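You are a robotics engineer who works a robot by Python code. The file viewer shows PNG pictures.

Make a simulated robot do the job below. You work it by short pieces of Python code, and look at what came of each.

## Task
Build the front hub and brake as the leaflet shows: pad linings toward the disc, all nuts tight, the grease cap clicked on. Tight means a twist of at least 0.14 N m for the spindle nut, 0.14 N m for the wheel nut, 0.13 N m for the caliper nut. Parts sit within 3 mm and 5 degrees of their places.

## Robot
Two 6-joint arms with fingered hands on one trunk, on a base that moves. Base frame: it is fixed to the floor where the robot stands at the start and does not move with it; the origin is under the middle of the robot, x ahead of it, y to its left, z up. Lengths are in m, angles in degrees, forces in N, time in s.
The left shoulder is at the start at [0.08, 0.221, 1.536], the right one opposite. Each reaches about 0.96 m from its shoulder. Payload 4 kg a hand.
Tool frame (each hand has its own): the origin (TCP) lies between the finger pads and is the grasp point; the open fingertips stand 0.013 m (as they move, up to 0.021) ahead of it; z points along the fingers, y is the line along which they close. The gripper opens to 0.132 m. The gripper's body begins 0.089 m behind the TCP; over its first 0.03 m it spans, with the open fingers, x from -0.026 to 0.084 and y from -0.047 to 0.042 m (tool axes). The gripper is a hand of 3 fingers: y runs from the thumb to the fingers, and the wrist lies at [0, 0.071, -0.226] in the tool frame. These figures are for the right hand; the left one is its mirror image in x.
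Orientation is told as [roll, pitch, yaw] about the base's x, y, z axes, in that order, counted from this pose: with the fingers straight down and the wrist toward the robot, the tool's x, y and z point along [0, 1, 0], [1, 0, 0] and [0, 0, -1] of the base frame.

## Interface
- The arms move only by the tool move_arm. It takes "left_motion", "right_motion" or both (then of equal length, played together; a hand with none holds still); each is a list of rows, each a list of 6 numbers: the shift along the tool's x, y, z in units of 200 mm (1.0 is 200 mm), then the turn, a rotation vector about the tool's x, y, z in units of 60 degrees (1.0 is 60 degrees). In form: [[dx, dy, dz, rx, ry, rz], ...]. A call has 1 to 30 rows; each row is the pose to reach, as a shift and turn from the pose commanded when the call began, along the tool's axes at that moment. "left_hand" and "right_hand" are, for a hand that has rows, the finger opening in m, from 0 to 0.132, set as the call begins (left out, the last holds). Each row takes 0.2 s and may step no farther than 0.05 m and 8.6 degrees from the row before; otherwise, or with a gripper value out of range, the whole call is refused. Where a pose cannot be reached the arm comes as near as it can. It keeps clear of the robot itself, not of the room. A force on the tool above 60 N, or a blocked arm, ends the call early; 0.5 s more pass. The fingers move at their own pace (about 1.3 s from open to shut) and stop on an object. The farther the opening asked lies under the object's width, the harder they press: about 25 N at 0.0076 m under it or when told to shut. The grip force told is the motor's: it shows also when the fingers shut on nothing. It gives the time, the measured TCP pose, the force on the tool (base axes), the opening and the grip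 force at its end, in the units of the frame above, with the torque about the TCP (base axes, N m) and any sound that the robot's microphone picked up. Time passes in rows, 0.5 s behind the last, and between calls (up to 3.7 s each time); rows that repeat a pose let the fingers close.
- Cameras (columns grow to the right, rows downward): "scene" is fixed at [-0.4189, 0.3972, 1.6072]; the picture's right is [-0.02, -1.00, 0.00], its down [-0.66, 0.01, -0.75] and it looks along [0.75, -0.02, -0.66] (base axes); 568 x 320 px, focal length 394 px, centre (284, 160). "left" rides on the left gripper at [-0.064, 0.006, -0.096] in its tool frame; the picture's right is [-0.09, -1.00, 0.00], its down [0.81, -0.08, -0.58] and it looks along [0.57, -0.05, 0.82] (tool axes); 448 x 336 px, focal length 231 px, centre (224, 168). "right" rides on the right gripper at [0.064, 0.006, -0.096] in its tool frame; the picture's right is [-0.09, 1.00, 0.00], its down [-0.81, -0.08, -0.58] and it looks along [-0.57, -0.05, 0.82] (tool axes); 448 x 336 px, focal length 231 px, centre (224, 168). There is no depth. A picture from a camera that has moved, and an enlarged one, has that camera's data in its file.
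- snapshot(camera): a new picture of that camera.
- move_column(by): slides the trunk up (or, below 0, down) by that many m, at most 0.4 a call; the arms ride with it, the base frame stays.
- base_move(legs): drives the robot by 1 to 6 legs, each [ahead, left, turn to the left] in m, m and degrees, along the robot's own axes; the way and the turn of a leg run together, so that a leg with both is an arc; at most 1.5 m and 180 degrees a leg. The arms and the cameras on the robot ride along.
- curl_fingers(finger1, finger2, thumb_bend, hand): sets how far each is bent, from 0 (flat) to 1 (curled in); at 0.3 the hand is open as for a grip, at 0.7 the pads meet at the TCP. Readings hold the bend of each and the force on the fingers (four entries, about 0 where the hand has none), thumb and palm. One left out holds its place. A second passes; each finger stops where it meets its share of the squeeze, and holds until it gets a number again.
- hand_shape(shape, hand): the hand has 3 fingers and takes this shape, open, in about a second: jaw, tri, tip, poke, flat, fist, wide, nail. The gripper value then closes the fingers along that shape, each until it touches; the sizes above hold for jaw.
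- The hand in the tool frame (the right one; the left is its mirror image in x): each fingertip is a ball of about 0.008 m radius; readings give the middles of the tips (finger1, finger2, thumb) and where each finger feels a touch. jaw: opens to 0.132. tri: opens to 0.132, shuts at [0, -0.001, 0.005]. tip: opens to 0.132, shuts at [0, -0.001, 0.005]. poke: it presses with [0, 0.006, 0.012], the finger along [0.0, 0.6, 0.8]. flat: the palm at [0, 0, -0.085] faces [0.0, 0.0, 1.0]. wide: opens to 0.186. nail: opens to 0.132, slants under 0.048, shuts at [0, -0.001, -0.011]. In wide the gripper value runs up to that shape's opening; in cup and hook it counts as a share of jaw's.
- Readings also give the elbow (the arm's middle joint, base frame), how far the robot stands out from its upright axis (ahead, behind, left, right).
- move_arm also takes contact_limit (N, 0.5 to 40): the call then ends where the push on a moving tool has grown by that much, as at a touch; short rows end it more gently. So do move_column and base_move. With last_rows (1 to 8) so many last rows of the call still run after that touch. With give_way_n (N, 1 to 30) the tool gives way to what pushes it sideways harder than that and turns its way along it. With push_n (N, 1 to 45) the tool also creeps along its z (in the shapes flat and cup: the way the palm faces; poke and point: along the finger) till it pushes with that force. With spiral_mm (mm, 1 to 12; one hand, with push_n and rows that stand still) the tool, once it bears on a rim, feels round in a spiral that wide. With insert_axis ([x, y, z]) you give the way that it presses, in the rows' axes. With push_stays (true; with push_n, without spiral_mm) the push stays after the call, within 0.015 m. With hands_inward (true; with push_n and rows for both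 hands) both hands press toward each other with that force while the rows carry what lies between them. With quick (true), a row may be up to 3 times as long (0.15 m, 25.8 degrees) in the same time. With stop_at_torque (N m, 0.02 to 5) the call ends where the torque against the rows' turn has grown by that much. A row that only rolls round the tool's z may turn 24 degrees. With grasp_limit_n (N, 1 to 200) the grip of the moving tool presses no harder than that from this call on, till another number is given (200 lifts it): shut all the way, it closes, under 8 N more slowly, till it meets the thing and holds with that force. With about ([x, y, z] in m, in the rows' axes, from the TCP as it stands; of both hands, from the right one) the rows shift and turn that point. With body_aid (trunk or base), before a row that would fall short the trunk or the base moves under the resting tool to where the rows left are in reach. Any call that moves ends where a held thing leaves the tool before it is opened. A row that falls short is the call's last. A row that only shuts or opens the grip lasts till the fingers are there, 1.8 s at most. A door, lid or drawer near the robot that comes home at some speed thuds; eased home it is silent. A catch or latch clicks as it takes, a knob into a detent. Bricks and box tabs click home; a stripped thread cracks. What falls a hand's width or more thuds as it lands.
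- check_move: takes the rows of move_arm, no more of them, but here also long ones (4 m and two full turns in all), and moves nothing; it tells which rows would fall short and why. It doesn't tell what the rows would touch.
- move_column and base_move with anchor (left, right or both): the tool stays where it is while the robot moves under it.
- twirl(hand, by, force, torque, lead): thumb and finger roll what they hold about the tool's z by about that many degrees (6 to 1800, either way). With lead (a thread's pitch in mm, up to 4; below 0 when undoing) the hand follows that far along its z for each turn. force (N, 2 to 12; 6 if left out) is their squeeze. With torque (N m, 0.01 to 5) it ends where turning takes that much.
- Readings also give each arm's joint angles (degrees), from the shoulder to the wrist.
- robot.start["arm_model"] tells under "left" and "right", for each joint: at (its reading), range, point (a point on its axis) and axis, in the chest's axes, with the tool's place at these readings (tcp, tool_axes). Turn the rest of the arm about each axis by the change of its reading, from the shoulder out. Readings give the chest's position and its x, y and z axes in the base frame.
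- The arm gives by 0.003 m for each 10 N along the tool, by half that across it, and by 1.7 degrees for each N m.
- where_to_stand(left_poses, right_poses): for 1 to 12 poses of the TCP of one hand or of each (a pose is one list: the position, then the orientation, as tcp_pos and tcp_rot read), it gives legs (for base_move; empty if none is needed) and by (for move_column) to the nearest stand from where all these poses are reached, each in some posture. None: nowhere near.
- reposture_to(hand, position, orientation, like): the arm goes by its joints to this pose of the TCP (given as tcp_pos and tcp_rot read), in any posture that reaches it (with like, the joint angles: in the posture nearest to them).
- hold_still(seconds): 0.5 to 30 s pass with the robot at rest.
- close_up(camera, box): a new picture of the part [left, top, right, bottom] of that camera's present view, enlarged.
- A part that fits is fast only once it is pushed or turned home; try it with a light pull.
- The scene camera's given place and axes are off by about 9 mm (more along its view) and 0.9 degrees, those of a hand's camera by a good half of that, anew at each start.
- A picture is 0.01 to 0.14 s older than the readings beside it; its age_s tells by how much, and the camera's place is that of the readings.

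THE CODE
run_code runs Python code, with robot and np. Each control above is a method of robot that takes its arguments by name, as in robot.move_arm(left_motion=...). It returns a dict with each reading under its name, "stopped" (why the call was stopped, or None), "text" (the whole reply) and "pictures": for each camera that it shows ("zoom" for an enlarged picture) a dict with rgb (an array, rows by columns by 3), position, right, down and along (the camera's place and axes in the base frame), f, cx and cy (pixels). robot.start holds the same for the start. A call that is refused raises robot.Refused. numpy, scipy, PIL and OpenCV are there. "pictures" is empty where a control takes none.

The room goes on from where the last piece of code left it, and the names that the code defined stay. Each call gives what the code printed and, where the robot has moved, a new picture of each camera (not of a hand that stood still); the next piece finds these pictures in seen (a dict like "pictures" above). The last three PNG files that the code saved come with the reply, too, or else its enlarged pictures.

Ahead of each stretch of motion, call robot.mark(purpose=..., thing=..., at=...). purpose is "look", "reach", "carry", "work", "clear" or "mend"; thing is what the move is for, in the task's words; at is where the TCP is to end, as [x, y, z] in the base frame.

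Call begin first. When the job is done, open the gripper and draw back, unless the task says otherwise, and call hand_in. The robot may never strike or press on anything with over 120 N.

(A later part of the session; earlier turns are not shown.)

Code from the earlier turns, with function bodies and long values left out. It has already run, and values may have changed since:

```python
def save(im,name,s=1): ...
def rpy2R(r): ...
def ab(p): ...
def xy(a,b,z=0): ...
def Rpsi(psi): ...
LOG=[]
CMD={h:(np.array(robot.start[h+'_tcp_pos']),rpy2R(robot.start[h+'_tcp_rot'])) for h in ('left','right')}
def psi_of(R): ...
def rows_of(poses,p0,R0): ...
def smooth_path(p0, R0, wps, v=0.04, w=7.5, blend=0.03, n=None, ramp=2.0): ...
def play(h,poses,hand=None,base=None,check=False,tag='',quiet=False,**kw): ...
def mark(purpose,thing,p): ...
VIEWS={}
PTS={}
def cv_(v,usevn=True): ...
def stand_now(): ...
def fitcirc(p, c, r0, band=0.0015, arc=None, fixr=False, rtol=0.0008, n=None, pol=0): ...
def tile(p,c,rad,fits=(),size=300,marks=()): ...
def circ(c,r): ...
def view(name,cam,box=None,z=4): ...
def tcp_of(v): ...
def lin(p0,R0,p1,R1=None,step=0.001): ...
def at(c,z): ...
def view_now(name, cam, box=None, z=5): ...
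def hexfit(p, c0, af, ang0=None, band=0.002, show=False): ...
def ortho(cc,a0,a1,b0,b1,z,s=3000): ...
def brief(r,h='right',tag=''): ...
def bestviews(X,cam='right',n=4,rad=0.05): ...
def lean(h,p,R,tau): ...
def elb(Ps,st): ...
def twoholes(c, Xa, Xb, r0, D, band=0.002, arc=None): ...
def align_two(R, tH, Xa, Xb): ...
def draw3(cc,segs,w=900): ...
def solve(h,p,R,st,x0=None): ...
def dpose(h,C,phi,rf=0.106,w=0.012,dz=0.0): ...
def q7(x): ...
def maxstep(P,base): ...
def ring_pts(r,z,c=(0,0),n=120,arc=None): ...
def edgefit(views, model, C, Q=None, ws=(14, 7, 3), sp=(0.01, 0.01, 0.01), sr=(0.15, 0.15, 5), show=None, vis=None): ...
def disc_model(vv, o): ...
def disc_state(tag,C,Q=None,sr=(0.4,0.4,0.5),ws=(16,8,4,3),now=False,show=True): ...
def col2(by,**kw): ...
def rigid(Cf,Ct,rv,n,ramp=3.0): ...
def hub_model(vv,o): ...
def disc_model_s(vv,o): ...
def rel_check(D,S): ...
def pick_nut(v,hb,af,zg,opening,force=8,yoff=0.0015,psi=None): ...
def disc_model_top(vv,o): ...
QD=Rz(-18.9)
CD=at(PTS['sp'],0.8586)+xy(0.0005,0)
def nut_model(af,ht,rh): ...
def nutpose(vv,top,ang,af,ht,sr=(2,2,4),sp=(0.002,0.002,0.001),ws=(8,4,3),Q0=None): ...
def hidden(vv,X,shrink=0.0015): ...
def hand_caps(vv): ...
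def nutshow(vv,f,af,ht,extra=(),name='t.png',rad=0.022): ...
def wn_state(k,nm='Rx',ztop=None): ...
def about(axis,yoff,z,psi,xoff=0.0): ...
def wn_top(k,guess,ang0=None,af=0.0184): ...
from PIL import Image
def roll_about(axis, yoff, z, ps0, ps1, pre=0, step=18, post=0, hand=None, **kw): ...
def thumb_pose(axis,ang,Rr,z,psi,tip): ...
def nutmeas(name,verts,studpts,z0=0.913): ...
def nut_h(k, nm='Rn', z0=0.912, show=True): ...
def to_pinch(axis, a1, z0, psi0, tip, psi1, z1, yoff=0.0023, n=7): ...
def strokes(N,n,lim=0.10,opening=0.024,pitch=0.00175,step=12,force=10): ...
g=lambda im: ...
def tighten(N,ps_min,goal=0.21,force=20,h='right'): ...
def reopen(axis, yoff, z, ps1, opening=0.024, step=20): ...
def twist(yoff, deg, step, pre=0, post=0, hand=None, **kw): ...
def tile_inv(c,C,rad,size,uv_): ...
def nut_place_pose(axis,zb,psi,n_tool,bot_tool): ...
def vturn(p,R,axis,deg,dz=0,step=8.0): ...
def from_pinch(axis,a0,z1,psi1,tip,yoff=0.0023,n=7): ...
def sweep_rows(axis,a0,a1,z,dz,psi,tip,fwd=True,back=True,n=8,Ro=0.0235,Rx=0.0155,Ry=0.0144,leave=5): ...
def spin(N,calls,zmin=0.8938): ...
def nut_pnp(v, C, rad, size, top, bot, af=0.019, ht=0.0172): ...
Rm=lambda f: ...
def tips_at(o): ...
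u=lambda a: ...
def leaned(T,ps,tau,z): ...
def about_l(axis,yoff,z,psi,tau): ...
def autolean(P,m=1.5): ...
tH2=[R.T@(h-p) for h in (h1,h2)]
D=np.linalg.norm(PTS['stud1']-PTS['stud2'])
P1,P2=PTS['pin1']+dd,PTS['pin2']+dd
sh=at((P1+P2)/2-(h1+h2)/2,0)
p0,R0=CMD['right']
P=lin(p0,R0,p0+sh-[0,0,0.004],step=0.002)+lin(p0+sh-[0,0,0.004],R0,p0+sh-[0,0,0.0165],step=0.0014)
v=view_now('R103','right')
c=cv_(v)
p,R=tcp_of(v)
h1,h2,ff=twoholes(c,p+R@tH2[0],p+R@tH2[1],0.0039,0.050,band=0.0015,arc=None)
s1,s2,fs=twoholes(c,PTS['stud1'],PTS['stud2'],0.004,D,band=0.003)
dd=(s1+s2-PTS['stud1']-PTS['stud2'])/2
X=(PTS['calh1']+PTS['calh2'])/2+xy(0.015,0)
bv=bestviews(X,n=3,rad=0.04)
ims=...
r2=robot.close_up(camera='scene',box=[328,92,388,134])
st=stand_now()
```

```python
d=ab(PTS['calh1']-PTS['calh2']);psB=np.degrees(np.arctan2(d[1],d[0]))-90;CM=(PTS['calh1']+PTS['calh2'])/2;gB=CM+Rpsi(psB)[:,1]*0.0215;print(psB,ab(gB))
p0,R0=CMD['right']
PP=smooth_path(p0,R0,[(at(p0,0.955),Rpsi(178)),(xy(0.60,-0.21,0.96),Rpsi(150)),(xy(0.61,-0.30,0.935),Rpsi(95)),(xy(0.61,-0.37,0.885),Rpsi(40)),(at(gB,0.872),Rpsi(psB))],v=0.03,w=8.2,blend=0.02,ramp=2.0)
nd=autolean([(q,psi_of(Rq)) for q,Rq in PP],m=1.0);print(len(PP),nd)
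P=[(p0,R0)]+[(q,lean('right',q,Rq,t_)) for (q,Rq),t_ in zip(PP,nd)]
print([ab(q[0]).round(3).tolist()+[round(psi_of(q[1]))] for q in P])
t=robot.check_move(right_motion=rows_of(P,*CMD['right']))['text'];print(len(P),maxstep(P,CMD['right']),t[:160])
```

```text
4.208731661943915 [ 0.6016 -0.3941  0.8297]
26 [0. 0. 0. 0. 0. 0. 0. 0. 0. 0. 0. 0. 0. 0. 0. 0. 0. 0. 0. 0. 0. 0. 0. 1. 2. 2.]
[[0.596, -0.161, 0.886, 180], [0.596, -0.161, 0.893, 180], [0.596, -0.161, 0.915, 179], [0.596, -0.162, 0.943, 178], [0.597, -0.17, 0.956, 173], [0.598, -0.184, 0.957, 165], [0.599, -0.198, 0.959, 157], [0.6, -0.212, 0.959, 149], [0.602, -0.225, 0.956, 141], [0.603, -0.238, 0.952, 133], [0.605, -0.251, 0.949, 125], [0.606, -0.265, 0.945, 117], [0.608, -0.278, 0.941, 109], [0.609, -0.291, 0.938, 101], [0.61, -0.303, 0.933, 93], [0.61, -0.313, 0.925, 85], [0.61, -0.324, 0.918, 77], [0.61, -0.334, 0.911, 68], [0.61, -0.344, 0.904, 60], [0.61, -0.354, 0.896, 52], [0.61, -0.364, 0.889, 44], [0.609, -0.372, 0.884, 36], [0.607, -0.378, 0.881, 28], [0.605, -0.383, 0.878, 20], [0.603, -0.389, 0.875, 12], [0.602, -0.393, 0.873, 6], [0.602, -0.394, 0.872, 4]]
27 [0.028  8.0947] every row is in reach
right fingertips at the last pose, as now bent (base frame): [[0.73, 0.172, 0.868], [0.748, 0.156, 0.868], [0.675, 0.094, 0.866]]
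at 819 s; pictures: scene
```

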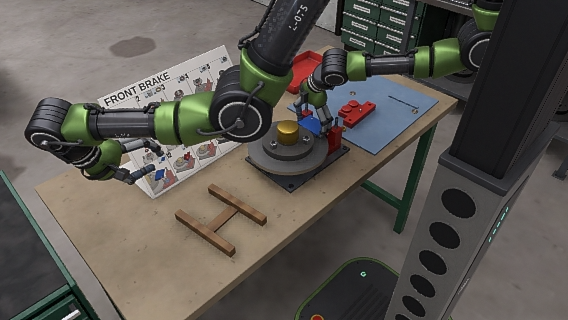

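```python
PP=smooth_path(p0,R0,[(at(p0,0.955),Rpsi(178)),(xy(0.60,-0.21,0.96),Rpsi(150)),(xy(0.61,-0.30,0.935),Rpsi(95)),(xy(0.61,-0.37,0.883),Rpsi(40)),(at(gB,0.862),Rpsi(psB))],v=0.03,w=8.2,blend=0.02,ramp=2.0)
nd=autolean([(q,psi_of(Rq)) for q,Rq in PP[-6:]],m=0.6);nd=np.r_[np.zeros(len(PP)-6),nd];print(nd[-6:])
P=[(p0,R0)]+[(q,lean('right',q,Rq,t_)) for (q,Rq),t_ in zip(PP,nd)]
t=robot.check_move(right_motion=rows_of(P,*CMD['right']))['text'];print(len(P),maxstep(P,CMD['right']),t[:60]);assert 'every row' in t
mark('reach','caliper bridge',at(gB,0.8295))
r=play('right',P,hand=0.096)
v=view('R104','right');c=cv_(v);p,R=tcp_of(v)
DB=0.1222
fb=[fitcirc(c,PTS[k],0.0058,band=0.003) for k in ('calh1','calh2')];print([(ab(f['c']),round(f['r'],4),round(f['frac'],2)) for f in fb if f])
save(ortho(c,0.54,0.67,-0.49,-0.30,0.8297,s=5000),'t.png')
```

```text
[0. 0. 0. 0. 0. 0.]
27 [0.028  8.0328] every row is in reach
right fingertips at the last pose, as 
t=826.0 right ab [ 0.6015 -0.3931  0.8601] psi 4.2 tilt [0.1  0.01] F [-0.1  0.8  0.2] T [0.027 0.043 0.03 ] open 0.0951 grip 0.2
   tips [[0.0127, 0.0546, 0.0052], [-0.0117, 0.0564, 0.0047], [-0.0001, -0.0576, 0.0045]] ff [0.0, 0.1, 0.1, 0.0, 0.0, 0.0] q [10.1, 5.9, 0.0, 68.7, -9.8, -113.2, -14.8]
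[(array([ 0.5755, -0.3343,  0.8297]), np.float64(0.0058), np.float64(1.0)), (array([ 0.5846, -0.4559,  0.8296]), np.float64(0.0057), np.float64(1.0))]
at 826 s; pictures: scene, right, t.png
```

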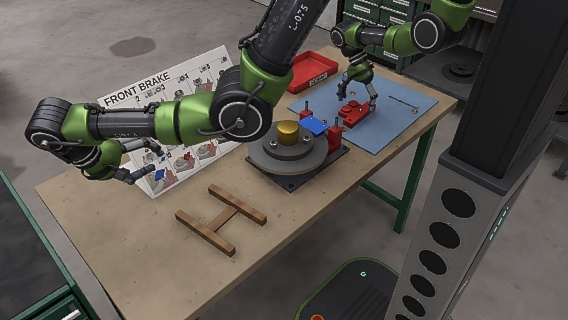

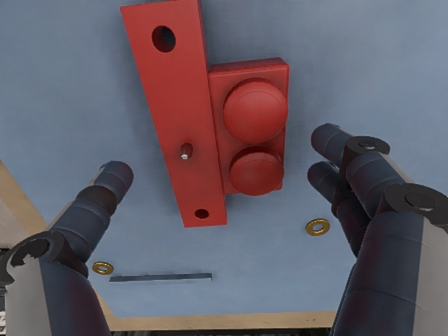

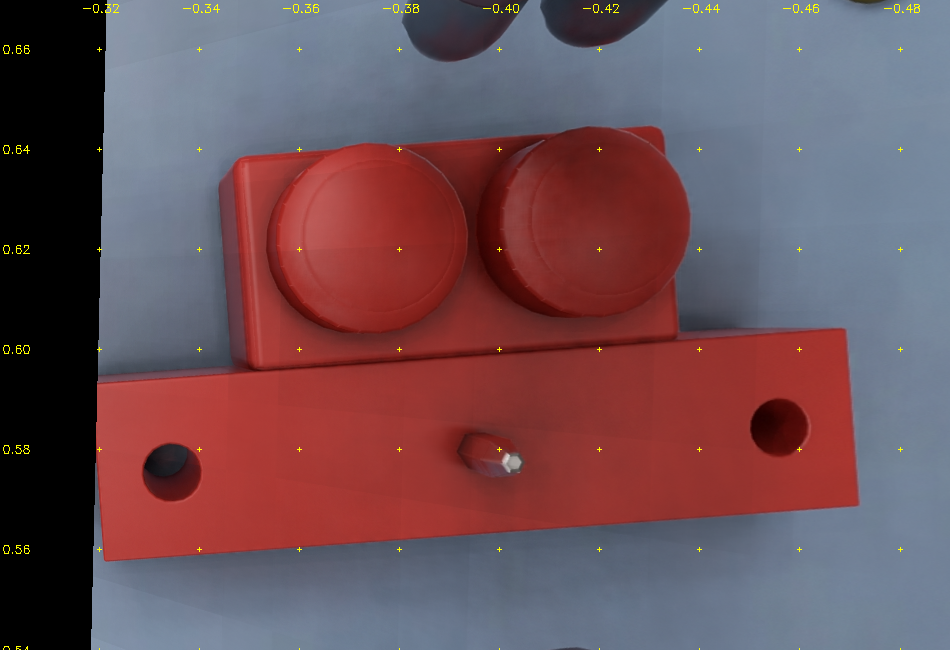

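```python
C1,C2=fb[0]['c'],fb[1]['c'];DB=np.linalg.norm(C1-C2);d=ab(C1-C2);psB=np.degrees(np.arctan2(d[1],d[0]))-90;Rg=Rpsi(psB);pg=at((C1+C2)/2+Rg[:,1]*0.0227,0.8295);print(DB,psB)
CMD['right']=((tcp_of(v)[0]+CMD['right'][0])/2,CMD['right'][1])
r=play('right',smooth_path(*CMD['right'],[(pg,Rg)],n=5,ramp=2),quiet=True);brief(r);print(ab(pg))
if abs(r['right_force'][2])<3:
    r=play('right',[(pg,Rg)]*2,hand=0.0,grasp_limit_n=200)
v=view('R105','right');c=cv_(v);p,R=tcp_of(v)
h1,h2,ff=twoholes(c,C1,C2,0.0058,DB,band=0.003);tH=[R.T@(h-p) for h in (h1,h2)];print(np.array(tH).round(4),[(round(f['frac'],2),round(f['rms'],2)) for f in ff],ab(h1),ab(h2))
save(np.hstack([tile(c,f['c'],0.012,[f],400) for f in ff]),'t.png')
```

```text
0.12190029885661167 4.2545249542487795
 t=827.3 [ 0.6016 -0.3943  0.8302] psi 4 F [ 0.4  0.4 -0.2] Tz -0.01 open 0.0951 grip 0.1 [0.1, 0.0, 0.0]  []
[ 0.6027 -0.3934  0.8295]
t=829.1 right ab [ 0.6012 -0.3942  0.8298] psi 4.2 tilt [0.2  0.01] F [-2.1  0.4 -0.1] T [ 0.051 -0.062  0.   ] open 0.0728 grip 25.2
   tips [[0.012, 0.0464, 0.0049], [-0.012, 0.0457, 0.0059], [-0.001, -0.0456, 0.0045]] ff [12.2, 11.9, 0.1, 0.0, 25.7, 0.1] q [9.9, 8.4, 0.0, 59.9, -9.3, -106.8, -13.6]
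   >> right_touch: [[0.0102, 0.0405, 0.0047], [-0.0119, 0.0417, 0.0049], [-0.0003, -0.0392, 0.0037]]
[[ 0.0601 -0.022   0.0001]
 [-0.0618 -0.0216  0.0003]] [(np.float64(0.97), np.float64(0.73)), (np.float64(1.0), np.float64(0.46))] [ 0.5749 -0.3348  0.8292] [ 0.5842 -0.4564  0.829 ]
at 829 s; pictures: scene, right, t.png
```

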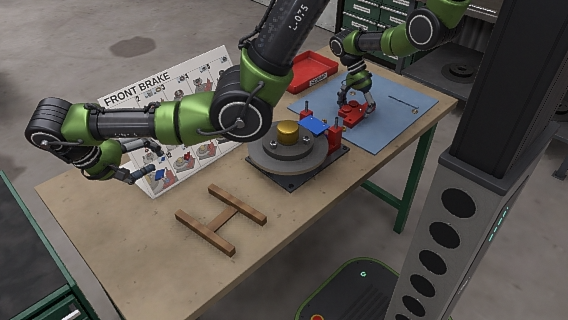

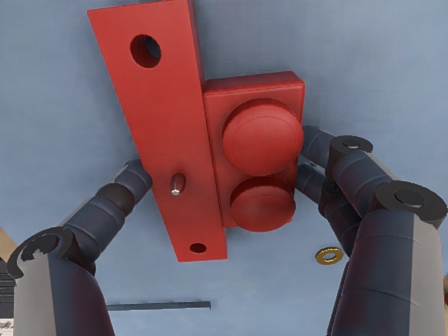

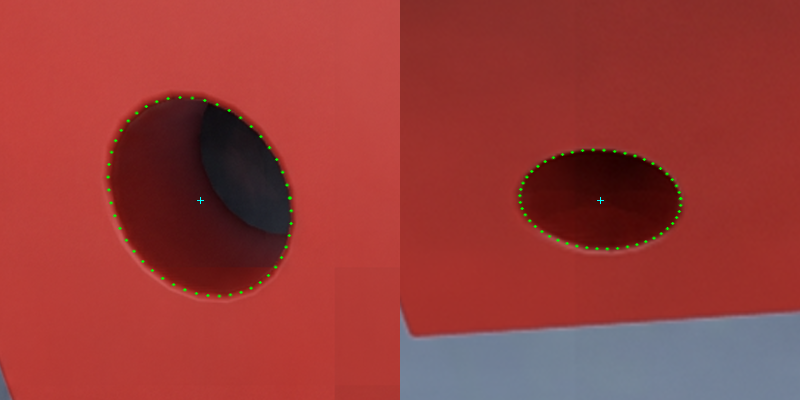

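```python
tH=[np.array(t_) for t_ in tH];tm=(tH[0]+tH[1])/2;Rp=align_two(Rpsi(90),tH,PTS['stud2'],PTS['stud1']);SM=(PTS['stud1']+PTS['stud2'])/2
ph=at(SM-Rp@tm,0.9595);print(psi_of(Rp),ab(ph))
p0,R0=CMD['right']
PP=smooth_path(p0,R0,[(at(p0,0.852),R0),(xy(0.601,-0.385,0.868),Rpsi(40)),(xy(0.599,-0.34,0.925),Rpsi(78)),(xy(0.597,-0.28,0.961),Rp),(ph,Rp)],v=0.022,w=6.5,blend=0.015,ramp=3.0)
nd=autolean([(q,psi_of(Rq)) for q,Rq in PP],m=0.6);print(nd)
P=[(q,lean('right',q,Rq,t_)) for (q,Rq),t_ in zip(PP,nd)]
print([ab(q[0]).round(3).tolist()+[round(psi_of(q[1]))] for q in P])
t=robot.check_move(right_motion=rows_of(P,*CMD['right']))['text'];print(len(P),maxstep(P,CMD['right']),t[:60]);assert 'every row' in t
mark('carry','caliper bridge',at(ph,0.9075))
r=play('right',P)
v=view('R106','right');c=cv_(v);p,R=tcp_of(v)
h1,h2,ff=twoholes(c,p+R@tH[0],p+R@tH[1],0.0058,DB,band=0.003);tH2=[R.T@(h-p) for h in (h1,h2)];print(np.array(tH2).round(4),[(round(f['frac'],2),round(f['rms'],2)) for f in ff],ab(h1),ab(h2))
save(np.hstack([tile(c,f['c'],0.016,[f,circ(PTS[k],0.004)],500) for f,k in zip(ff,('stud2','stud1'))]),'t.png')
```

```text
89.81146037906814 [ 0.5955 -0.1807  0.9595]
[0. 0. 0. 0. 0. 0. 0. 0. 0. 0. 0. 0. 0. 0. 0. 0. 0. 0. 0. 0. 0. 0. 0. 0.]
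[[0.603, -0.393, 0.833, 4], [0.603, -0.393, 0.843, 5], [0.603, -0.393, 0.852, 7], [0.602, -0.391, 0.856, 13], [0.602, -0.39, 0.859, 19], [0.602, -0.388, 0.862, 26], [0.601, -0.387, 0.864, 32], [0.601, -0.385, 0.868, 38], [0.601, -0.38, 0.874, 44], [0.6, -0.373, 0.884, 50], [0.6, -0.365, 0.893, 57], [0.6, -0.358, 0.902, 63], [0.599, -0.351, 0.912, 69], [0.599, -0.343, 0.921, 75], [0.599, -0.33, 0.931, 80], [0.598, -0.312, 0.942, 84], [0.597, -0.294, 0.953, 87], [0.597, -0.275, 0.96, 89], [0.597, -0.254, 0.961, 90], [0.596, -0.233, 0.96, 90], [0.596, -0.212, 0.96, 90], [0.596, -0.195, 0.96, 90], [0.596, -0.184, 0.96, 90], [0.595, -0.181, 0.96, 90]]
24 [0.021  6.2108] every row is in reach
right fingertips at the last pose, as 
t=834.3 right ab [ 0.5961 -0.1805  0.961 ] psi 89.6 tilt [0.3 0.1] F [-0.3  0.3 -6.4] T [ 0.008 -0.035  0.03 ] open 0.0728 grip 25.2
   tips [[0.012, 0.0464, 0.0049], [-0.012, 0.0457, 0.0059], [-0.001, -0.0456, 0.0045]] ff [12.6, 12.2, 0.0, 0.1, 24.9, 0.0] q [-33.7, -1.0, 0.0, 93.8, -35.4, -113.1, -64.0]
   >> right_touch: [[0.0112, 0.0417, 0.0047], [-0.0122, 0.041, 0.0049], [0.0004, -0.0389, 0.0045]]
[[ 0.06   -0.022   0.001 ]
 [-0.0619 -0.0215  0.0012]] [(np.float64(0.87), np.float64(0.45)), (np.float64(1.0), np.float64(0.57))] [ 0.5354 -0.2027  0.9601] [ 0.6573 -0.203   0.9606]
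at 834 s; pictures: scene, right, t.png
```

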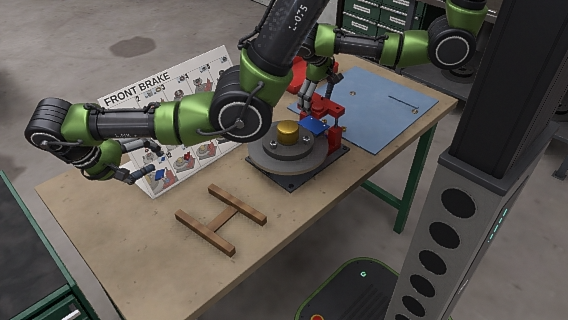

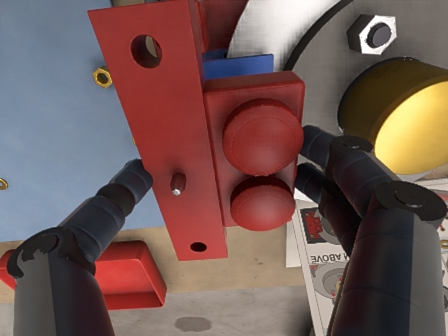

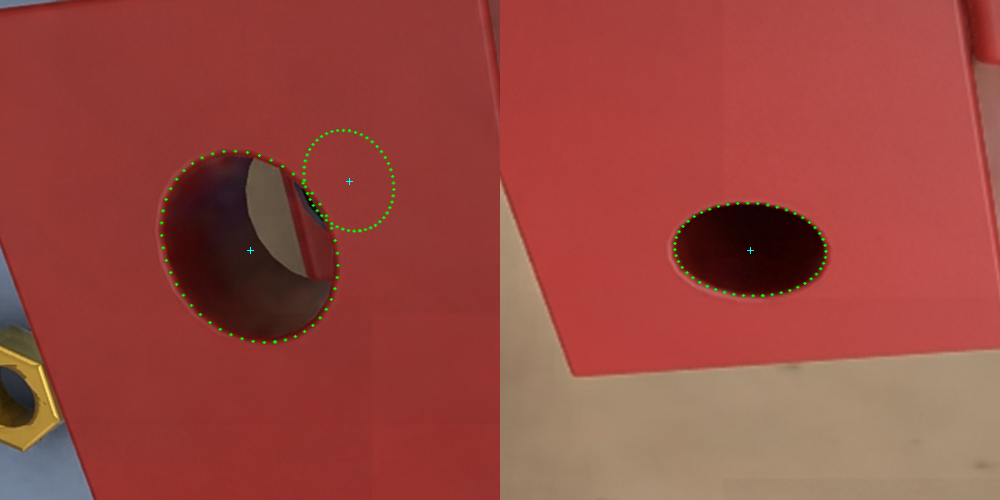

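```python
f=edgefit([v],disc_model_top,CD,QD,ws=(10,5,3),sr=(0.2,0.2,0.1));print('disc',ab(f['c']-CD))
f2=edgefit([VIEWS['R102']],disc_model_top,CD,QD,ws=(10,5,3),sr=(0.2,0.2,0.1));print('disc in R102',ab(f2['c']-CD))
hg=hexfit(c,PTS['gn2'],0.0162,27,band=0.002);print('gn2',ab(hg['c']-PTS['gn2']),hg['af'])
XC=PTS['sp']+u(-151.2)*0.056;fc=fitcirc(c,at(XC,0.9125),0.0051,band=0.003);print('C',ab(fc['c']),ab(XC),fc['r'])
c102=cv_(VIEWS['R102']);fc2=fitcirc(c102,at(XC,0.9125),0.0051,band=0.003);print('C in R102',ab(fc2['c']),fc2['r'])
v2=view('Rz','right',[126,28,170,72],6);c2=cv_(v2)
im=tile(c2,ff[0]['c'],0.009,[circ(PTS['stud2'],0.004),circ(at(PTS['stud2'],0.925),0.005),circ(at(PTS['stud2'],0.885),0.005),circ(h1-[0,0,0.0228],0.0058)],900)
save((np.clip(im/255.,0,1)**0.6*300).clip(0,255).astype(np.uint8),'t.png')
```

```text
disc [0.0003 0.0004 0.0005]
disc in R102 [ 0.0006  0.0006 -0.    ]
gn2 [ 0.0003 -0.0003  0.    ] 0.016885092015957295
C [ 0.5473 -0.0856  0.9125] [ 0.5469 -0.0867  0.9331] 0.00494482589852463
C in R102 [ 0.5477 -0.0861  0.9125] 0.004929535345257394
at 834 s; pictures: t.png
```

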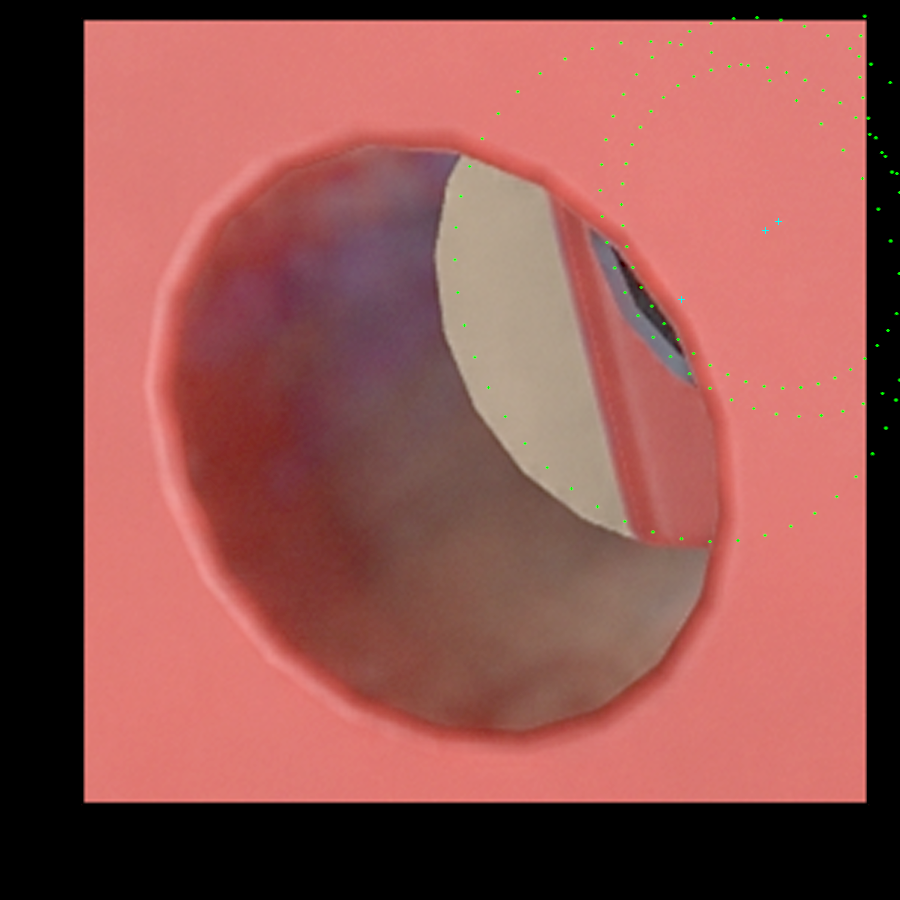

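```python
p0,R0=CMD['right'];sh=at(SM+xy(0,-0.0001)-(h1+h2)/2,0);print(ab(sh))
a1=p0+sh-[0,0,0.008];a2=a1-[0,0,0.007];a3=p0+sh-[0,0,0.049];a4=p0+sh-[0,0,0.057]
P=lin(p0,R0,a1,step=0.004)+lin(a1,R0,a2,step=0.0018)+lin(a2,R0,a3,step=0.0045)+lin(a3,R0,a4,step=0.002)
r=play('right',P,contact_limit=5)
v=view_now('R107','right');c=cv_(v);p,R=tcp_of(v)
save(np.hstack([tile(c,p+R@t_,0.025,[circ(PTS[k],0.004)],500) for t_,k in zip(tH2,('stud2','stud1'))]),'t.png')
```

```text
[-0.0002  0.0002  0.    ]
t=838.4 right ab [ 0.5963 -0.18    0.9107] psi 89.6 tilt [0.3 0.1] F [-1.  -1.2 -3.6] T [-0.015  0.014  0.02 ] open 0.0727 grip 25.5
   tips [[0.012, 0.0464, 0.0049], [-0.012, 0.0457, 0.0059], [-0.001, -0.0456, 0.0045]] ff [12.6, 12.2, 0.0, 0.1, 25.7, 0.0] q [-33.8, 0.3, 0.0, 83.8, -33.6, -105.9, -58.8]
   >> right_touch: [[0.0119, 0.0408, 0.0055], [-0.013, 0.0405, 0.0045], [-0.0003, -0.0396, 0.0039]]
   >> stopped in row 18 (right hand): the force on the tool changed by as much as was asked; the commanded pose now lies on the row's line, as far along as the tool got
at 838 s; pictures: scene, right, t.png
```

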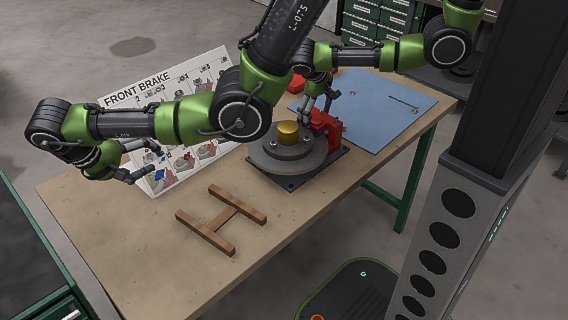

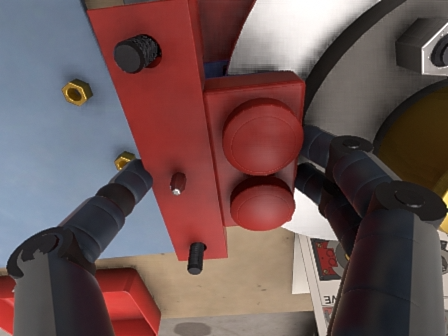

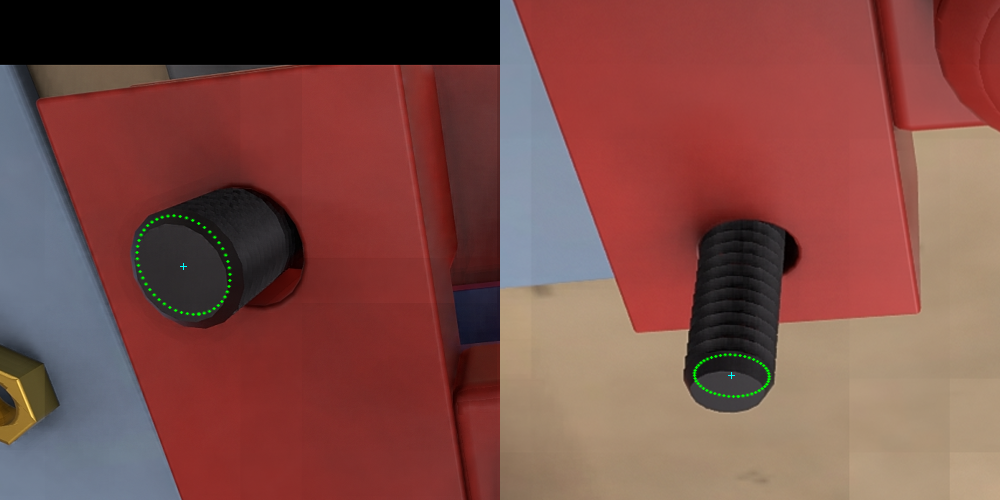

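```python
p0,R0=CMD['right']
r=play('right',lin(p0,R0,p0+xy(-0.0001,-0.0002,-0.0035),step=0.0009),contact_limit=9)
v=view_now('R108','right');c=cv_(v);p,R=tcp_of(v)
s1,s2,fs=twoholes(c,PTS['stud1'],PTS['stud2'],0.004,D,band=0.003);print(ab(s1),ab(s2),ab(p),[round(f['r'],4) for f in fs])
r2=robot.close_up(camera='scene',box=[296,98,356,153]);Image.fromarray(r2['pictures']['zoom']['rgb']).resize((1136,640),Image.LANCZOS).save('s.png')
```

```text
t=839.5 right ab [ 0.5963 -0.18    0.9103] psi 89.6 tilt [0.4 0.2] F [-2.2 -0.6  2.1] T [-0.007 -0.007  0.01 ] open 0.0724 grip 25.6
   tips [[0.012, 0.0464, 0.0049], [-0.012, 0.0457, 0.0059], [0.0003, -0.0448, 0.0031]] ff [12.6, 12.2, 0.0, 0.0, 26.6, 0.0] q [-33.8, 0.4, 0.0, 83.6, -33.6, -105.8, -58.7]
   >> right_touch: [[0.0115, 0.0406, 0.005], [-0.0122, 0.0412, 0.0052], [0.0003, -0.0386, 0.0045]]
[ 0.6578 -0.2029  0.9279] [ 0.5355 -0.2023  0.9283] [ 0.5969 -0.1801  0.9103] [np.float64(0.004), np.float64(0.004)]
at 840 s; pictures: scene, s.png
```

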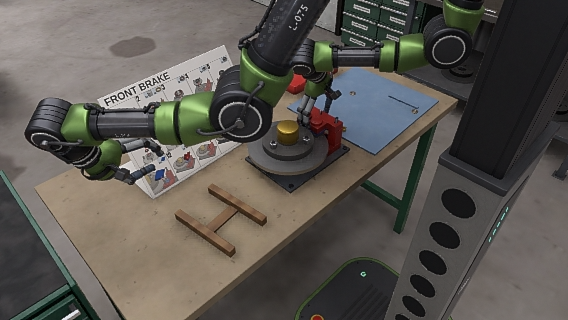

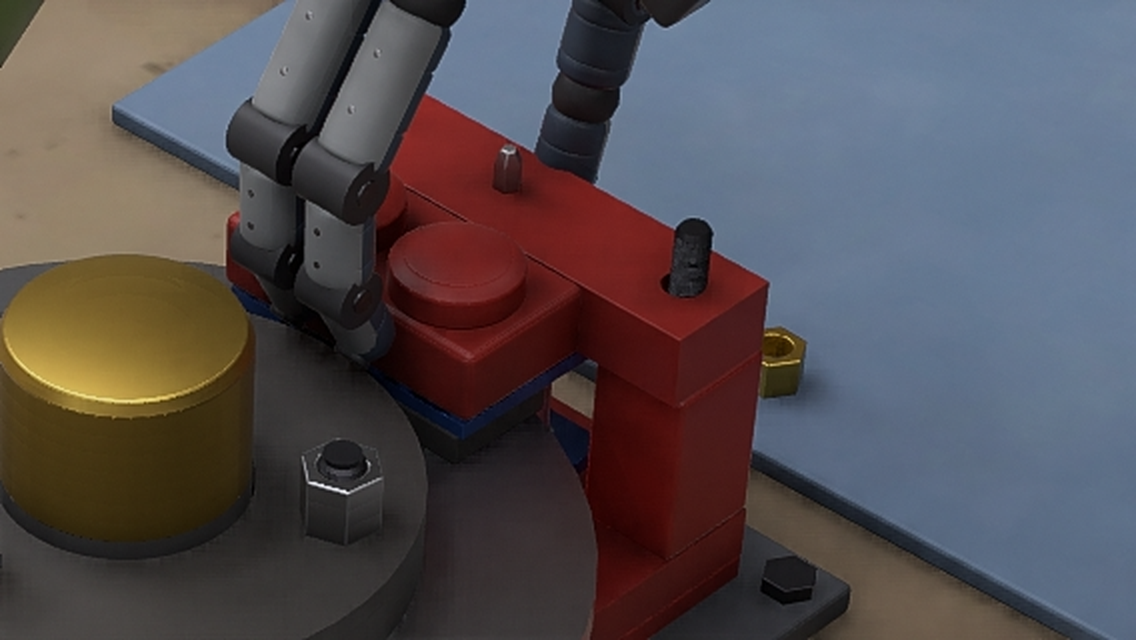

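```python
for tag,x,cm in LOG:
    if x.get('right_shape')=='nail' and x['time']<375:
        Rr=rpy2R(x['right_tcp_rot'])
        print(round(x['time'],1),ab(np.array(x['right_tcp_pos'])),round(psi_of(Rr)),(ab(Rr[:,2])[:2]*57.3).round(1),'F',ab(np.array(x['right_force'])).round(1),'g',x['right_grip_force'],'o',x['right_opening'],'tips',np.round(np.array(x['right_fingertips'])[:,1:]*1000,1).tolist(),'ff',[x['right_finger forces'][i] for i in (0,1,4)],'touch',x.get('right_touch'),(x['stopped'] or '')[:70])
```

```text
ouch None 
206.4 [ 0.7114 -0.3395  0.8055] 110 [-0.1 -0.1] F [-1.2 -0.5  2.3] g 0.1 o 0.04 tips [[28.0, -10.9], [28.3, -10.6], [-28.9, -12.1]] ff [0.0, 0.0, 2.9] touch [None, None, [0.0005, -0.0289, -0.0017]] 
208.0 [ 0.7121 -0.3374  0.8081] 110 [ 0.2 -0.2] F [0.6 0.4 3.9] g 4.7 o 0.025 tips [[21.1, -10.9], [20.3, -11.3], [-20.0, -13.5]] ff [2.4, 1.8, 5.8] touch [[0.0073, 0.0168, -0.0033], [-0.0072, 0.0152, -0.0027], [0.0, -0.0186, -0.0049]] 
209.9 [ 0.7729 -0.3225  0.8247] 110 [-0.1 -0. ] F [ 0.7 -0.9  0. ] g 2.0 o 0.0237 tips [[19.9, -11.1], [19.0, -11.1], [-21.0, -11.9]] ff [0.8, 0.6, 1.3] touch [[0.0067, 0.0157, -0.0028], [-0.0061, 0.0137, -0.0029], [0.0002, -0.0189, -0.0013]] 
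212.2 [ 0.7733 -0.3237  0.8148] 110 [0. 0.] F [0.3 0.6 0.8] g 0.1 o 0.0456 tips [[30.8, -11.0], [30.5, -9.6], [-32.2, -11.5]] ff [0.0, 0.0, 0.0] touch None 
213.3 [ 0.7722 -0.3221  0.8132] 110 [0. 0.] F [ 0.1  0.3 -0.3] g 3.0 o 0.0283 tips [[23.2, -11.4], [22.7, -10.0], [-23.6, -11.6]] ff [1.6, 1.2, 2.8] touch [[0.0084, 0.017, -0.0116], [-0.0077, 0.0156, -0.0114], [-0.0009, -0.0154, -0.0116]] 
217.4 [ 0.5957 -0.062   0.931 ] 160 [-0.1  0. ] F [0. 0. 0.] g 4.0 o 0.0285 tips [[23.2, -11.4], [22.5, -11.1], [-23.2, -12.0]] ff [2.1, 1.6, 3.5] touch [[0.0087, 0.0176, -0.0113], [-0.0081, 0.017, -0.0119], [-0.0005, -0.0159, -0.0117]] 
220.0 [ 0.5994 -0.0598  0.914 ] 160 [-0.2  0.1] F [ 2.  -0.1 -0.5] g 4.0 o 0.0225 tips [[17.7, -10.3], [18.1, -11.5], [-19.5, -11.8]] ff [0.0, 0.0, 2.2] touch [None, None, [0.0006, -0.0135, -0.0148]] stopped in row 8 (right hand): the held thing left the tool; the comma
260.8 [ 0.5973 -0.0603  0.9149] 160 [-0.1  0. ] F [ 0.4 -0.1 -0.4] g 0.0 o 0.045 tips [[29.9, -10.3], [30.1, -9.8], [-32.1, -12.0]] ff [0.1, 0.0, 0.0] touch None 
265.1 [ 0.5958 -0.5274  0.8444] 48 [-0.2 -0.1] F [-0.3 -0.6  0.2] g 0.2 o 0.0364 tips [[25.2, -11.1], [27.0, -10.9], [-26.7, -11.4]] ff [0.0, 0.0, 0.0] touch None 
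266.5 [ 0.5927 -0.5288  0.8078] 50 [-0.1  0.2] F [-0.1  0.3  0.2] g 0.0 o 0.0364 tips [[25.2, -11.1], [27.0, -10.9], [-26.7, -11.4]] ff [0.0, 0.0, 0.1] touch None 
268.1 [ 0.5926 -0.5293  0.8078] 50 [-0.   0.1] F [-0.3 -0.4 -0.5] g 7.7 o 0.0218 tips [[19.3, -10.7], [18.6, -10.7], [-19.5, -12.3]] ff [4.0, 2.7, 6.2] touch [[0.0085, 0.0128, -0.0096], [-0.0069, 0.0141, -0.0067], [0.0027, -0.013, -0.0123]] 
272.8 [ 0.5965 -0.0593  0.9403] 170 [ 0.4 -0.4] F [ 0.1  0.1 -1.1] g 6.2 o 0.0217 tips [[19.3, -10.7], [18.6, -10.7], [-19.5, -12.3]] ff [3.3, 2.1, 4.8] touch [[0.0095, 0.0129, -0.0117], [-0.0076, 0.0141, -0.009], [0.0022, -0.0124, -0.0117]] 
273.8 [ 0.599  -0.06    0.9356] 170 [0.  0.1] F [ 0.6 -0.3 -0.1] g 6.0 o 0.0217 tips [[19.3, -10.7], [18.6, -10.7], [-19.5, -12.3]] ff [3.3, 2.1, 4.7] touch [[0.0102, 0.0125, -0.0114], [-0.0067, 0.0141, -0.0088], [0.0026, -0.0134, -0.0123]] 
276.5 [ 0.5991 -0.0612  0.9251] 170 [-0.1  0.1] F [-0.1 -0.3  0.6] g 5.8 o 0.0217 tips [[19.3, -10.7], [18.6, -10.7], [-20.0, -13.0]] ff [3.7, 2.5, 4.8] touch [[0.0082, 0.0132, -0.0086], [-0.0074, 0.014, -0.0073], [0.0019, -0.0127, -0.0126]] 
277.4 [ 0.5992 -0.0611  0.9249] 170 [-0.1  0.1] F [-1.3 -0.  -0.7] g 6.0 o 0.0215 tips [[19.3, -10.7], [18.6, -10.7], [-19.1, -12.5]] ff [4.1, 2.4, 4.6] touch [[0.0093, 0.0133, -0.0086], [-0.0066, 0.0142, -0.0067], [0.0021, -0.0122, -0.0115]] stopped in row 2 (right hand): the force on the tool changed by as muc
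305.6 [ 0.5986 -0.0594  0.9231] 170 [-0.6  0.1] F [-0.4 -0.6 -0.4] g 0.0 o 0.0306 tips [[23.6, -11.4], [23.4, -11.3], [-25.6, -12.2]] ff [0.0, 0.0, 0.0] touch None 
307.4 [ 0.5961 -0.0599  0.9211] -160 [0.2 0.1] F [ 0.3 -0.8 -0.1] g 0.0 o 0.0373 tips [[27.1, -9.9], [26.5, -10.9], [-28.2, -12.7]] ff [0.0, 0.0, 0.0] touch None 
311.1 [ 0.5966 -0.0613  0.9201] 110 [0. 0.] F [-0.8 -1.  -1.4] g 7.9 o 0.0216 tips [[17.4, -10.8], [18.3, -11.0], [-20.5, -12.8]] ff [3.5, 3.3, 6.1] touch [[0.0068, 0.0128, -0.0061], [-0.0092, 0.0129, -0.0107], [-0.0008, -0.0133, -0.0119]] 
314.6 [ 0.5957 -0.0611  0.9215] -160 [0.2 0.2] F [0.3 0.4 0.9] g 0.0 o 0.0371 tips [[27.4, -11.2], [27.3, -10.5], [-27.6, -11.8]] ff [0.0, 0.0, 0.0] touch None 
317.6 [ 0.5941 -0.0584  0.9207] 110 [ 0.  -0.1] F [0.5 5.7 0.4] g 8.2 o 0.0221 tips [[15.4, -11.2], [15.8, -9.7], [-22.3, -12.5]] ff [5.0, 6.0, 4.9] touch [[0.0077, 0.0097, -0.006], [-0.0076, 0.0112, -0.0037], [0.0008, -0.0163, -0.0128]] 
320.7 [ 0.5945 -0.061   0.9197] -160 [ 0.3 -0.1] F [-0.1  0.4  0. ] g 0.1 o 0.0379 tips [[27.5, -10.9], [26.8, -12.0], [-27.7, -11.6]] ff [0.0, 0.0, 0.1] touch None 
323.5 [ 0.5944 -0.0613  0.9196] 110 [0. 0.] F [ 0.2  1.6 -0.7] g 6.9 o 0.0223 tips [[18.2, -10.1], [18.9, -12.0], [-20.6, -11.9]] ff [2.0, 3.9, 3.2] touch [[0.0061, 0.0133, -0.0072], [-0.0097, 0.0128, -0.012], [-0.0002, -0.0133, -0.0118]] 
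326.4 [ 0.5963 -0.0611  0.9206] -160 [ 0.2 -0.2] F [-0.3  0.4 -0.3] g 0.1 o 0.0381 tips [[27.6, -10.7], [27.6, -10.7], [-27.9, -11.4]] ff [0.0, 0.0, 0.1] touch None 
329.4 [ 0.5948 -0.06    0.9204] 110 [ 0.2 -0.2] F [-6.1  3.9  0.7] g 8.0 o 0.0223 tips [[14.4, -13.2], [17.8, -10.0], [-21.2, -13.7]] ff [4.2, 5.9, 2.8] touch [[0.0071, 0.01, -0.0063], [-0.0085, 0.0119, -0.0072], [-0.0015, -0.0136, -0.0133]] 
333.1 [ 0.5967 -0.0601  0.9199] -160 [0.1 0. ] F [-0.   0.7  0.3] g 0.1 o 0.0385 tips [[26.6, -11.2], [26.4, -11.1], [-28.2, -12.4]] ff [0.0, 0.0, 0.0] touch None 
336.2 [ 0.5966 -0.0595  0.9204] 109 [-0.2 -0.2] F [ 2.7  2.7 -0.2] g 8.4 o 0.0224 tips [[17.9, -10.8], [17.6, -9.8], [-19.6, -13.9]] ff [3.9, 4.3, 6.1] touch [[0.0086, 0.0116, -0.009], [-0.0071, 0.0137, -0.0065], [0.0024, -0.0143, -0.013]] 
339.0 [ 0.597  -0.0598  0.9207] -160 [0. 0.] F [ 0.7  0.9 -0.1] g 0.0 o 0.0377 tips [[26.9, -9.1], [27.6, -11.1], [-28.3, -11.8]] ff [0.1, 0.0, 0.1] touch None 
341.9 [ 0.5956 -0.0607  0.9196] 110 [-0.2  0.2] F [-1.9 -1.4  0.1] g 8.1 o 0.0204 tips [[16.5, -10.7], [18.7, -10.7], [-19.7, -11.9]] ff [3.7, 3.8, 7.2] touch [[0.0067, 0.0121, -0.0049], [-0.0085, 0.0126, -0.0102], [-0.0017, -0.0132, -0.012]] 
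344.7 [ 0.597  -0.0586  0.9194] -160 [-0.   0.1] F [-0.7 -1.2 -0.2] g 0.0 o 0.0382 tips [[27.6, -11.0], [27.2, -11.6], [-29.0, -12.1]] ff [0.0, 0.0, 0.1] touch None 
348.0 [ 0.5971 -0.0596  0.9192] 110 [0.1 0. ] F [ 0.6 -0.5  0.1] g 7.9 o 0.0214 tips [[18.7, -11.3], [17.8, -10.9], [-19.6, -12.0]] ff [4.2, 3.1, 7.2] touch [[0.0092, 0.0132, -0.0079], [-0.0065, 0.013, -0.0063], [0.0019, -0.0128, -0.0119]] 
350.8 [ 0.5977 -0.0604  0.9174] -160 [0.1 0.1] F [-0.4 -0.4  0.3] g 0.0 o 0.0377 tips [[26.7, -10.0], [26.2, -10.9], [-28.4, -12.1]] ff [0.1, 0.1, 0.1] touch None 
353.6 [ 0.596  -0.0621  0.9175] 110 [ 0.  -0.1] F [-2.2 -2.3 -0.6] g 8.1 o 0.0212 tips [[17.6, -11.9], [18.9, -11.2], [-19.2, -12.1]] ff [3.8, 3.6, 7.0] touch [[0.0071, 0.0133, -0.0059], [-0.0099, 0.0125, -0.0111], [-0.0011, -0.0127, -0.0118]] 
356.5 [ 0.597  -0.0605  0.9187] -160 [ 0.  -0.1] F [ 0.2 -0.6 -0.3] g 0.1 o 0.0376 tips [[27.0, -10.5], [27.2, -10.9], [-28.1, -10.2]] ff [0.0, 0.0, 0.0] touch None 
360.4 [ 0.5965 -0.0603  0.9177] 110 [0.  0.2] F [-0.8 -3.3 -0.4] g 8.1 o 0.0212 tips [[17.6, -10.4], [18.4, -9.8], [-20.3, -13.0]] ff [2.6, 1.8, 6.5] touch [[0.0086, 0.0124, -0.0097], [-0.0072, 0.0137, -0.0079], [0.0015, -0.0139, -0.0119]] 
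364.1 [ 0.597  -0.0591  0.9179] -160 [0.1 0.3] F [ 0.4  0.4 -0.2] g 0.1 o 0.0385 tips [[25.7, -10.5], [27.1, -10.6], [-29.7, -12.3]] ff [0.1, 0.1, 0.0] touch None 
367.3 [ 0.5951 -0.0607  0.9174] 110 [0.1 0.1] F [-1.9 -1.4 -0.1] g 8.0 o 0.0207 tips [[17.0, -11.2], [18.1, -11.0], [-20.0, -12.2]] ff [4.1, 3.2, 7.4] touch [[0.007, 0.0119, -0.0049], [-0.0108, 0.013, -0.011], [-0.0013, -0.0132, -0.0119]] 
370.2 [ 0.5979 -0.058   0.9193] -160 [-0.2 -0.1] F [ 0.  -0.6 -1.1] g 0.1 o 0.0376 tips [[27.3, -10.0], [26.6, -11.2], [-27.7, -10.7]] ff [0.0, 0.0, 0.0] touch None 
373.2 [ 0.5974 -0.0608  0.9175] 110 [0.1 0.1] F [ 1.  -2.4 -0.7] g 8.0 o 0.0216 tips [[18.8, -10.7], [17.9, -12.1], [-18.8, -11.3]] ff [4.0, 3.3, 8.7] touch [[0.008, 0.0127, -0.0082], [-0.0066, 0.0136, -0.0053], [0.0018, -0.0131, -0.0122]]
at 840 s; pictures: none, as the robot has not moved
```

```python
c=cv_(VIEWS['R101']);c2=cv_(VIEWS['R104'])
f1=fitcirc(c,PTS['gw1'],0.0115,band=0.003,arc='far');f1b=fitcirc(c,PTS['gw1'],0.0055,band=0.002,arc='near');print(ab(f1['c']),f1['r'],ab(f1b['c']),f1b['r'])
a=tile(c,PTS['gw1'],0.016,[f1,f1b],500);b=tile(c2,xy(0.52,-0.59,0.81),0.07,[],500)
save(np.hstack([a,b]),'t.png');save(ortho(c2,0.43,0.62,-0.70,-0.50,0.807,s=4000),'u.png')
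```

```text
[ 0.6911 -0.5002  0.8101] 0.01131606927765323 [ 0.6909 -0.5004  0.8101] 0.005732787275870398
at 840 s; pictures: t.png, u.png
```

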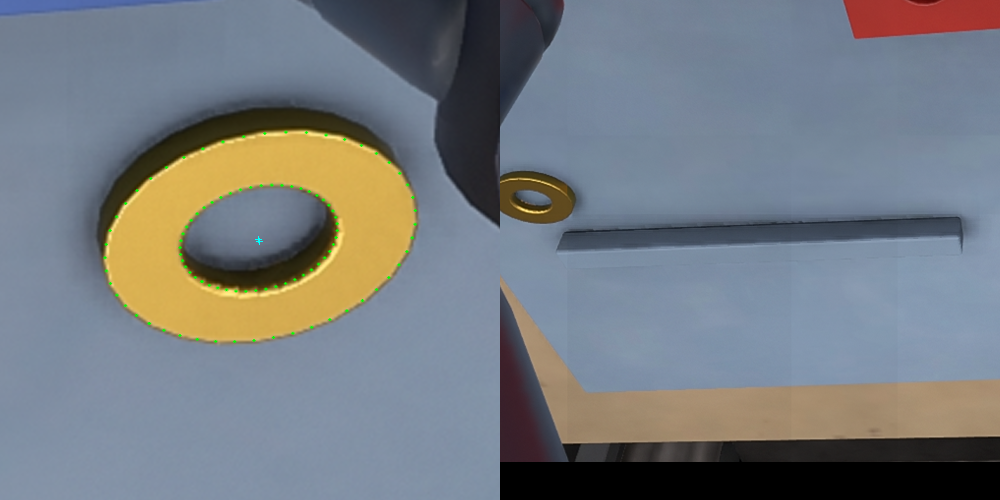

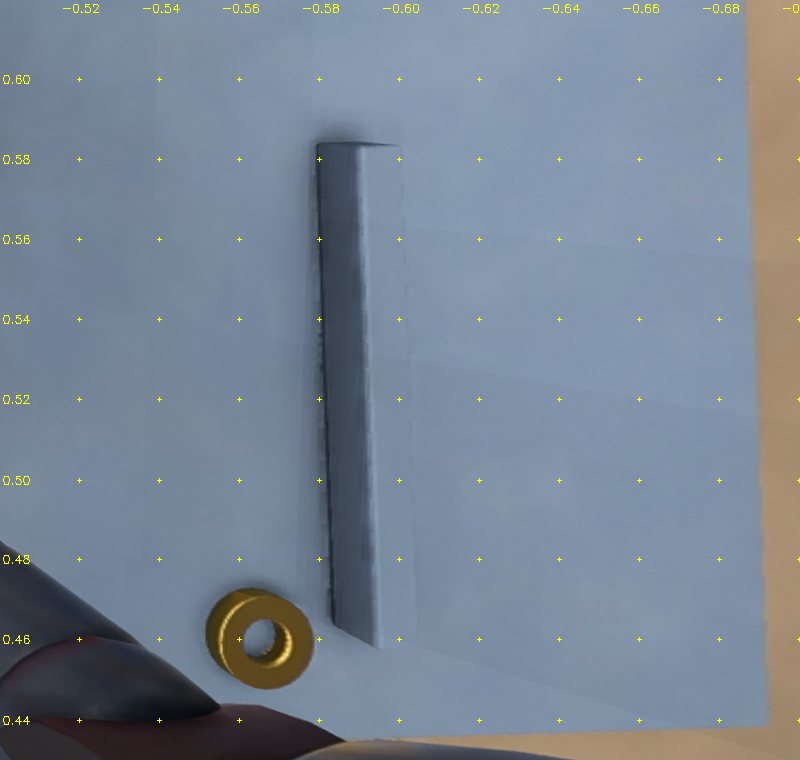

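```python
for tag,x,cm in LOG:
    if x.get('right_shape')=='nail' and x['time']<210.5:
        Rr=rpy2R(x['right_tcp_rot'])
        print(round(x['time'],1),ab(np.array(x['right_tcp_pos'])),round(psi_of(Rr)),'F',ab(np.array(x['right_force'])).round(1),'g',x['right_grip_force'],'o',x['right_opening'],'tips',np.round(np.array(x['right_fingertips'])[:,1:]*1000,1).tolist(),'ff',[x['right_finger forces'][i] for i in (0,1,4)],'touch',x.get('right_touch'),(x['stopped'] or '')[:90])
print([ (k,round(VIEWS[k]['tcp'][0][2],3)) for k in VIEWS if VIEWS[k]['cam']=='right' and k[1:].isdigit() and 34<=int(k[1:])<=56])
```

```text
193.6 [ 0.7084 -0.3277  0.8776] 110 F [ 0.1 -0.1  0.7] g 0.0 o 0.1303 tips [[73.2, 5.4], [71.9, 5.3], [-72.2, 4.6]] ff [0.0, 0.1, 0.0] touch None 
195.5 [ 0.7097 -0.3315  0.8238] 110 F [ 0.5 -0.5 -0.6] g 0.0 o 0.0459 tips [[31.9, -10.1], [30.4, -10.3], [-31.9, -10.8]] ff [0.0, 0.1, 0.0] touch None 
197.9 [ 0.7105 -0.3322  0.807 ] 110 F [-0.5 -0.1 -0.1] g 0.0 o 0.0457 tips [[31.6, -10.6], [30.4, -10.3], [-32.1, -12.1]] ff [0.0, 0.1, 0.3] touch None stopped in row 10 (right hand): the force on the tool changed by as much as was asked; the
198.7 [ 0.7093 -0.3328  0.8063] 110 F [ 0.  -1.1  4.3] g 0.1 o 0.0458 tips [[31.6, -10.6], [30.4, -10.3], [-32.1, -12.1]] ff [0.0, 0.1, 4.5] touch [None, None, [-0.0021, -0.0319, -0.0012]] 
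200.4 [ 0.7093 -0.3321  0.8066] 110 F [0.8 0.9 2.7] g 5.0 o 0.0254 tips [[19.6, -10.5], [20.1, -10.6], [-21.3, -13.0]] ff [1.8, 1.8, 4.9] touch [[0.0072, 0.016, -0.0047], [-0.0077, 0.0153, -0.0038], [-0.0003, -0.0188, -0.0042]] 
201.9 [ 0.7087 -0.3316  0.845 ] 110 F [ 0.1 -0.4 -0.4] g 5.1 o 0.0242 tips [[19.2, -11.1], [19.4, -11.2], [-21.3, -13.0]] ff [1.5, 1.9, 3.6] touch [[0.007, 0.0145, -0.0044], [-0.0071, 0.0141, -0.0032], [0.0002, -0.0205, -0.0035]] 
203.2 [ 0.7097 -0.332   0.9021] 112 F [ 0.5 -0.3  0.3] g 0.1 o 0.0114 tips [[15.0, -11.1], [12.4, -11.1], [-14.8, -11.9]] ff [0.0, 0.1, 0.1] touch None stopped in row 5 (right hand): the held thing left the tool; the commanded pose is now the
205.3 [ 0.7118 -0.3384  0.8107] 110 F [ 0.6 -0.1 -0.1] g 0.1 o 0.0398 tips [[28.0, -10.9], [28.3, -10.6], [-28.9, -12.1]] ff [0.0, 0.0, 0.1] touch None 
206.4 [ 0.7114 -0.3395  0.8055] 110 F [-1.2 -0.5  2.3] g 0.1 o 0.04 tips [[28.0, -10.9], [28.3, -10.6], [-28.9, -12.1]] ff [0.0, 0.0, 2.9] touch [None, None, [0.0005, -0.0289, -0.0017]] 
208.0 [ 0.7121 -0.3374  0.8081] 110 F [0.6 0.4 3.9] g 4.7 o 0.025 tips [[21.1, -10.9], [20.3, -11.3], [-20.0, -13.5]] ff [2.4, 1.8, 5.8] touch [[0.0073, 0.0168, -0.0033], [-0.0072, 0.0152, -0.0027], [0.0, -0.0186, -0.0049]] 
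209.9 [ 0.7729 -0.3225  0.8247] 110 F [ 0.7 -0.9  0. ] g 2.0 o 0.0237 tips [[19.9, -11.1], [19.0, -11.1], [-21.0, -11.9]] ff [0.8, 0.6, 1.3] touch [[0.0067, 0.0157, -0.0028], [-0.0061, 0.0137, -0.0029], [0.0002, -0.0189, -0.0013]] 
[('R34', np.float64(0.845)), ('R35', np.float64(0.902)), ('R36', np.float64(0.902)), ('R37', np.float64(0.902)), ('R38', np.float64(0.811)), ('R39', np.float64(0.805)), ('R40', np.float64(0.825)), ('R41', np.float64(0.815)), ('R42', np.float64(0.813)), ('R43', np.float64(0.931)), ('R44', np.float64(0.914)), ('R45', np.float64(0.914)), ('R46', np.float64(0.915)), ('R47', np.float64(0.915)), ('R48', np.float64(0.844)), ('R49', np.float64(0.808)), ('R50', np.float64(0.94)), ('R51', np.float64(0.936)), ('R52', np.float64(0.925)), ('R53', np.float64(0.925)), ('R54', np.float64(0.924)), ('R55', np.float64(0.921)), ('R56', np.float64(0.92))]
at 840 s; pictures: none, as the robot has not moved
```

```python
ims=[]
for nm in ('R39','R34','R40'):
    vv=VIEWS[nm];c=cv_(vv);p,R=vv['tcp'];im=tile(c,p+R@np.array([0,0,-0.004]),0.028,[],600);ims.append((np.clip(im/255.,0,1)**0.55*290).clip(0,255).astype(np.uint8))
save(np.hstack(ims),'t.png')
print([k for k in VIEWS if VIEWS[k]['cam']!='right'])
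```

```text
['S0', 'L0', 'L1', 'L2', 'S1', 'S2', 'S3', 'Sx', 'Sh', 'Lh', 'L3', 'L4', 'L5', 'L6', 'L7', 'L8', 'L9', 'S4', 'Sh2', 'Lh2', 'L10', 'L11', 'L12', 'L13', 'L14', 'L15', 'L16', 'L73', 'L74', 'L75', 'L76', 'L77', 'L78', 'S5', 'L79', 'S6', 'L80', 'S7', 'L81', 'L82']
at 840 s; pictures: t.png
```

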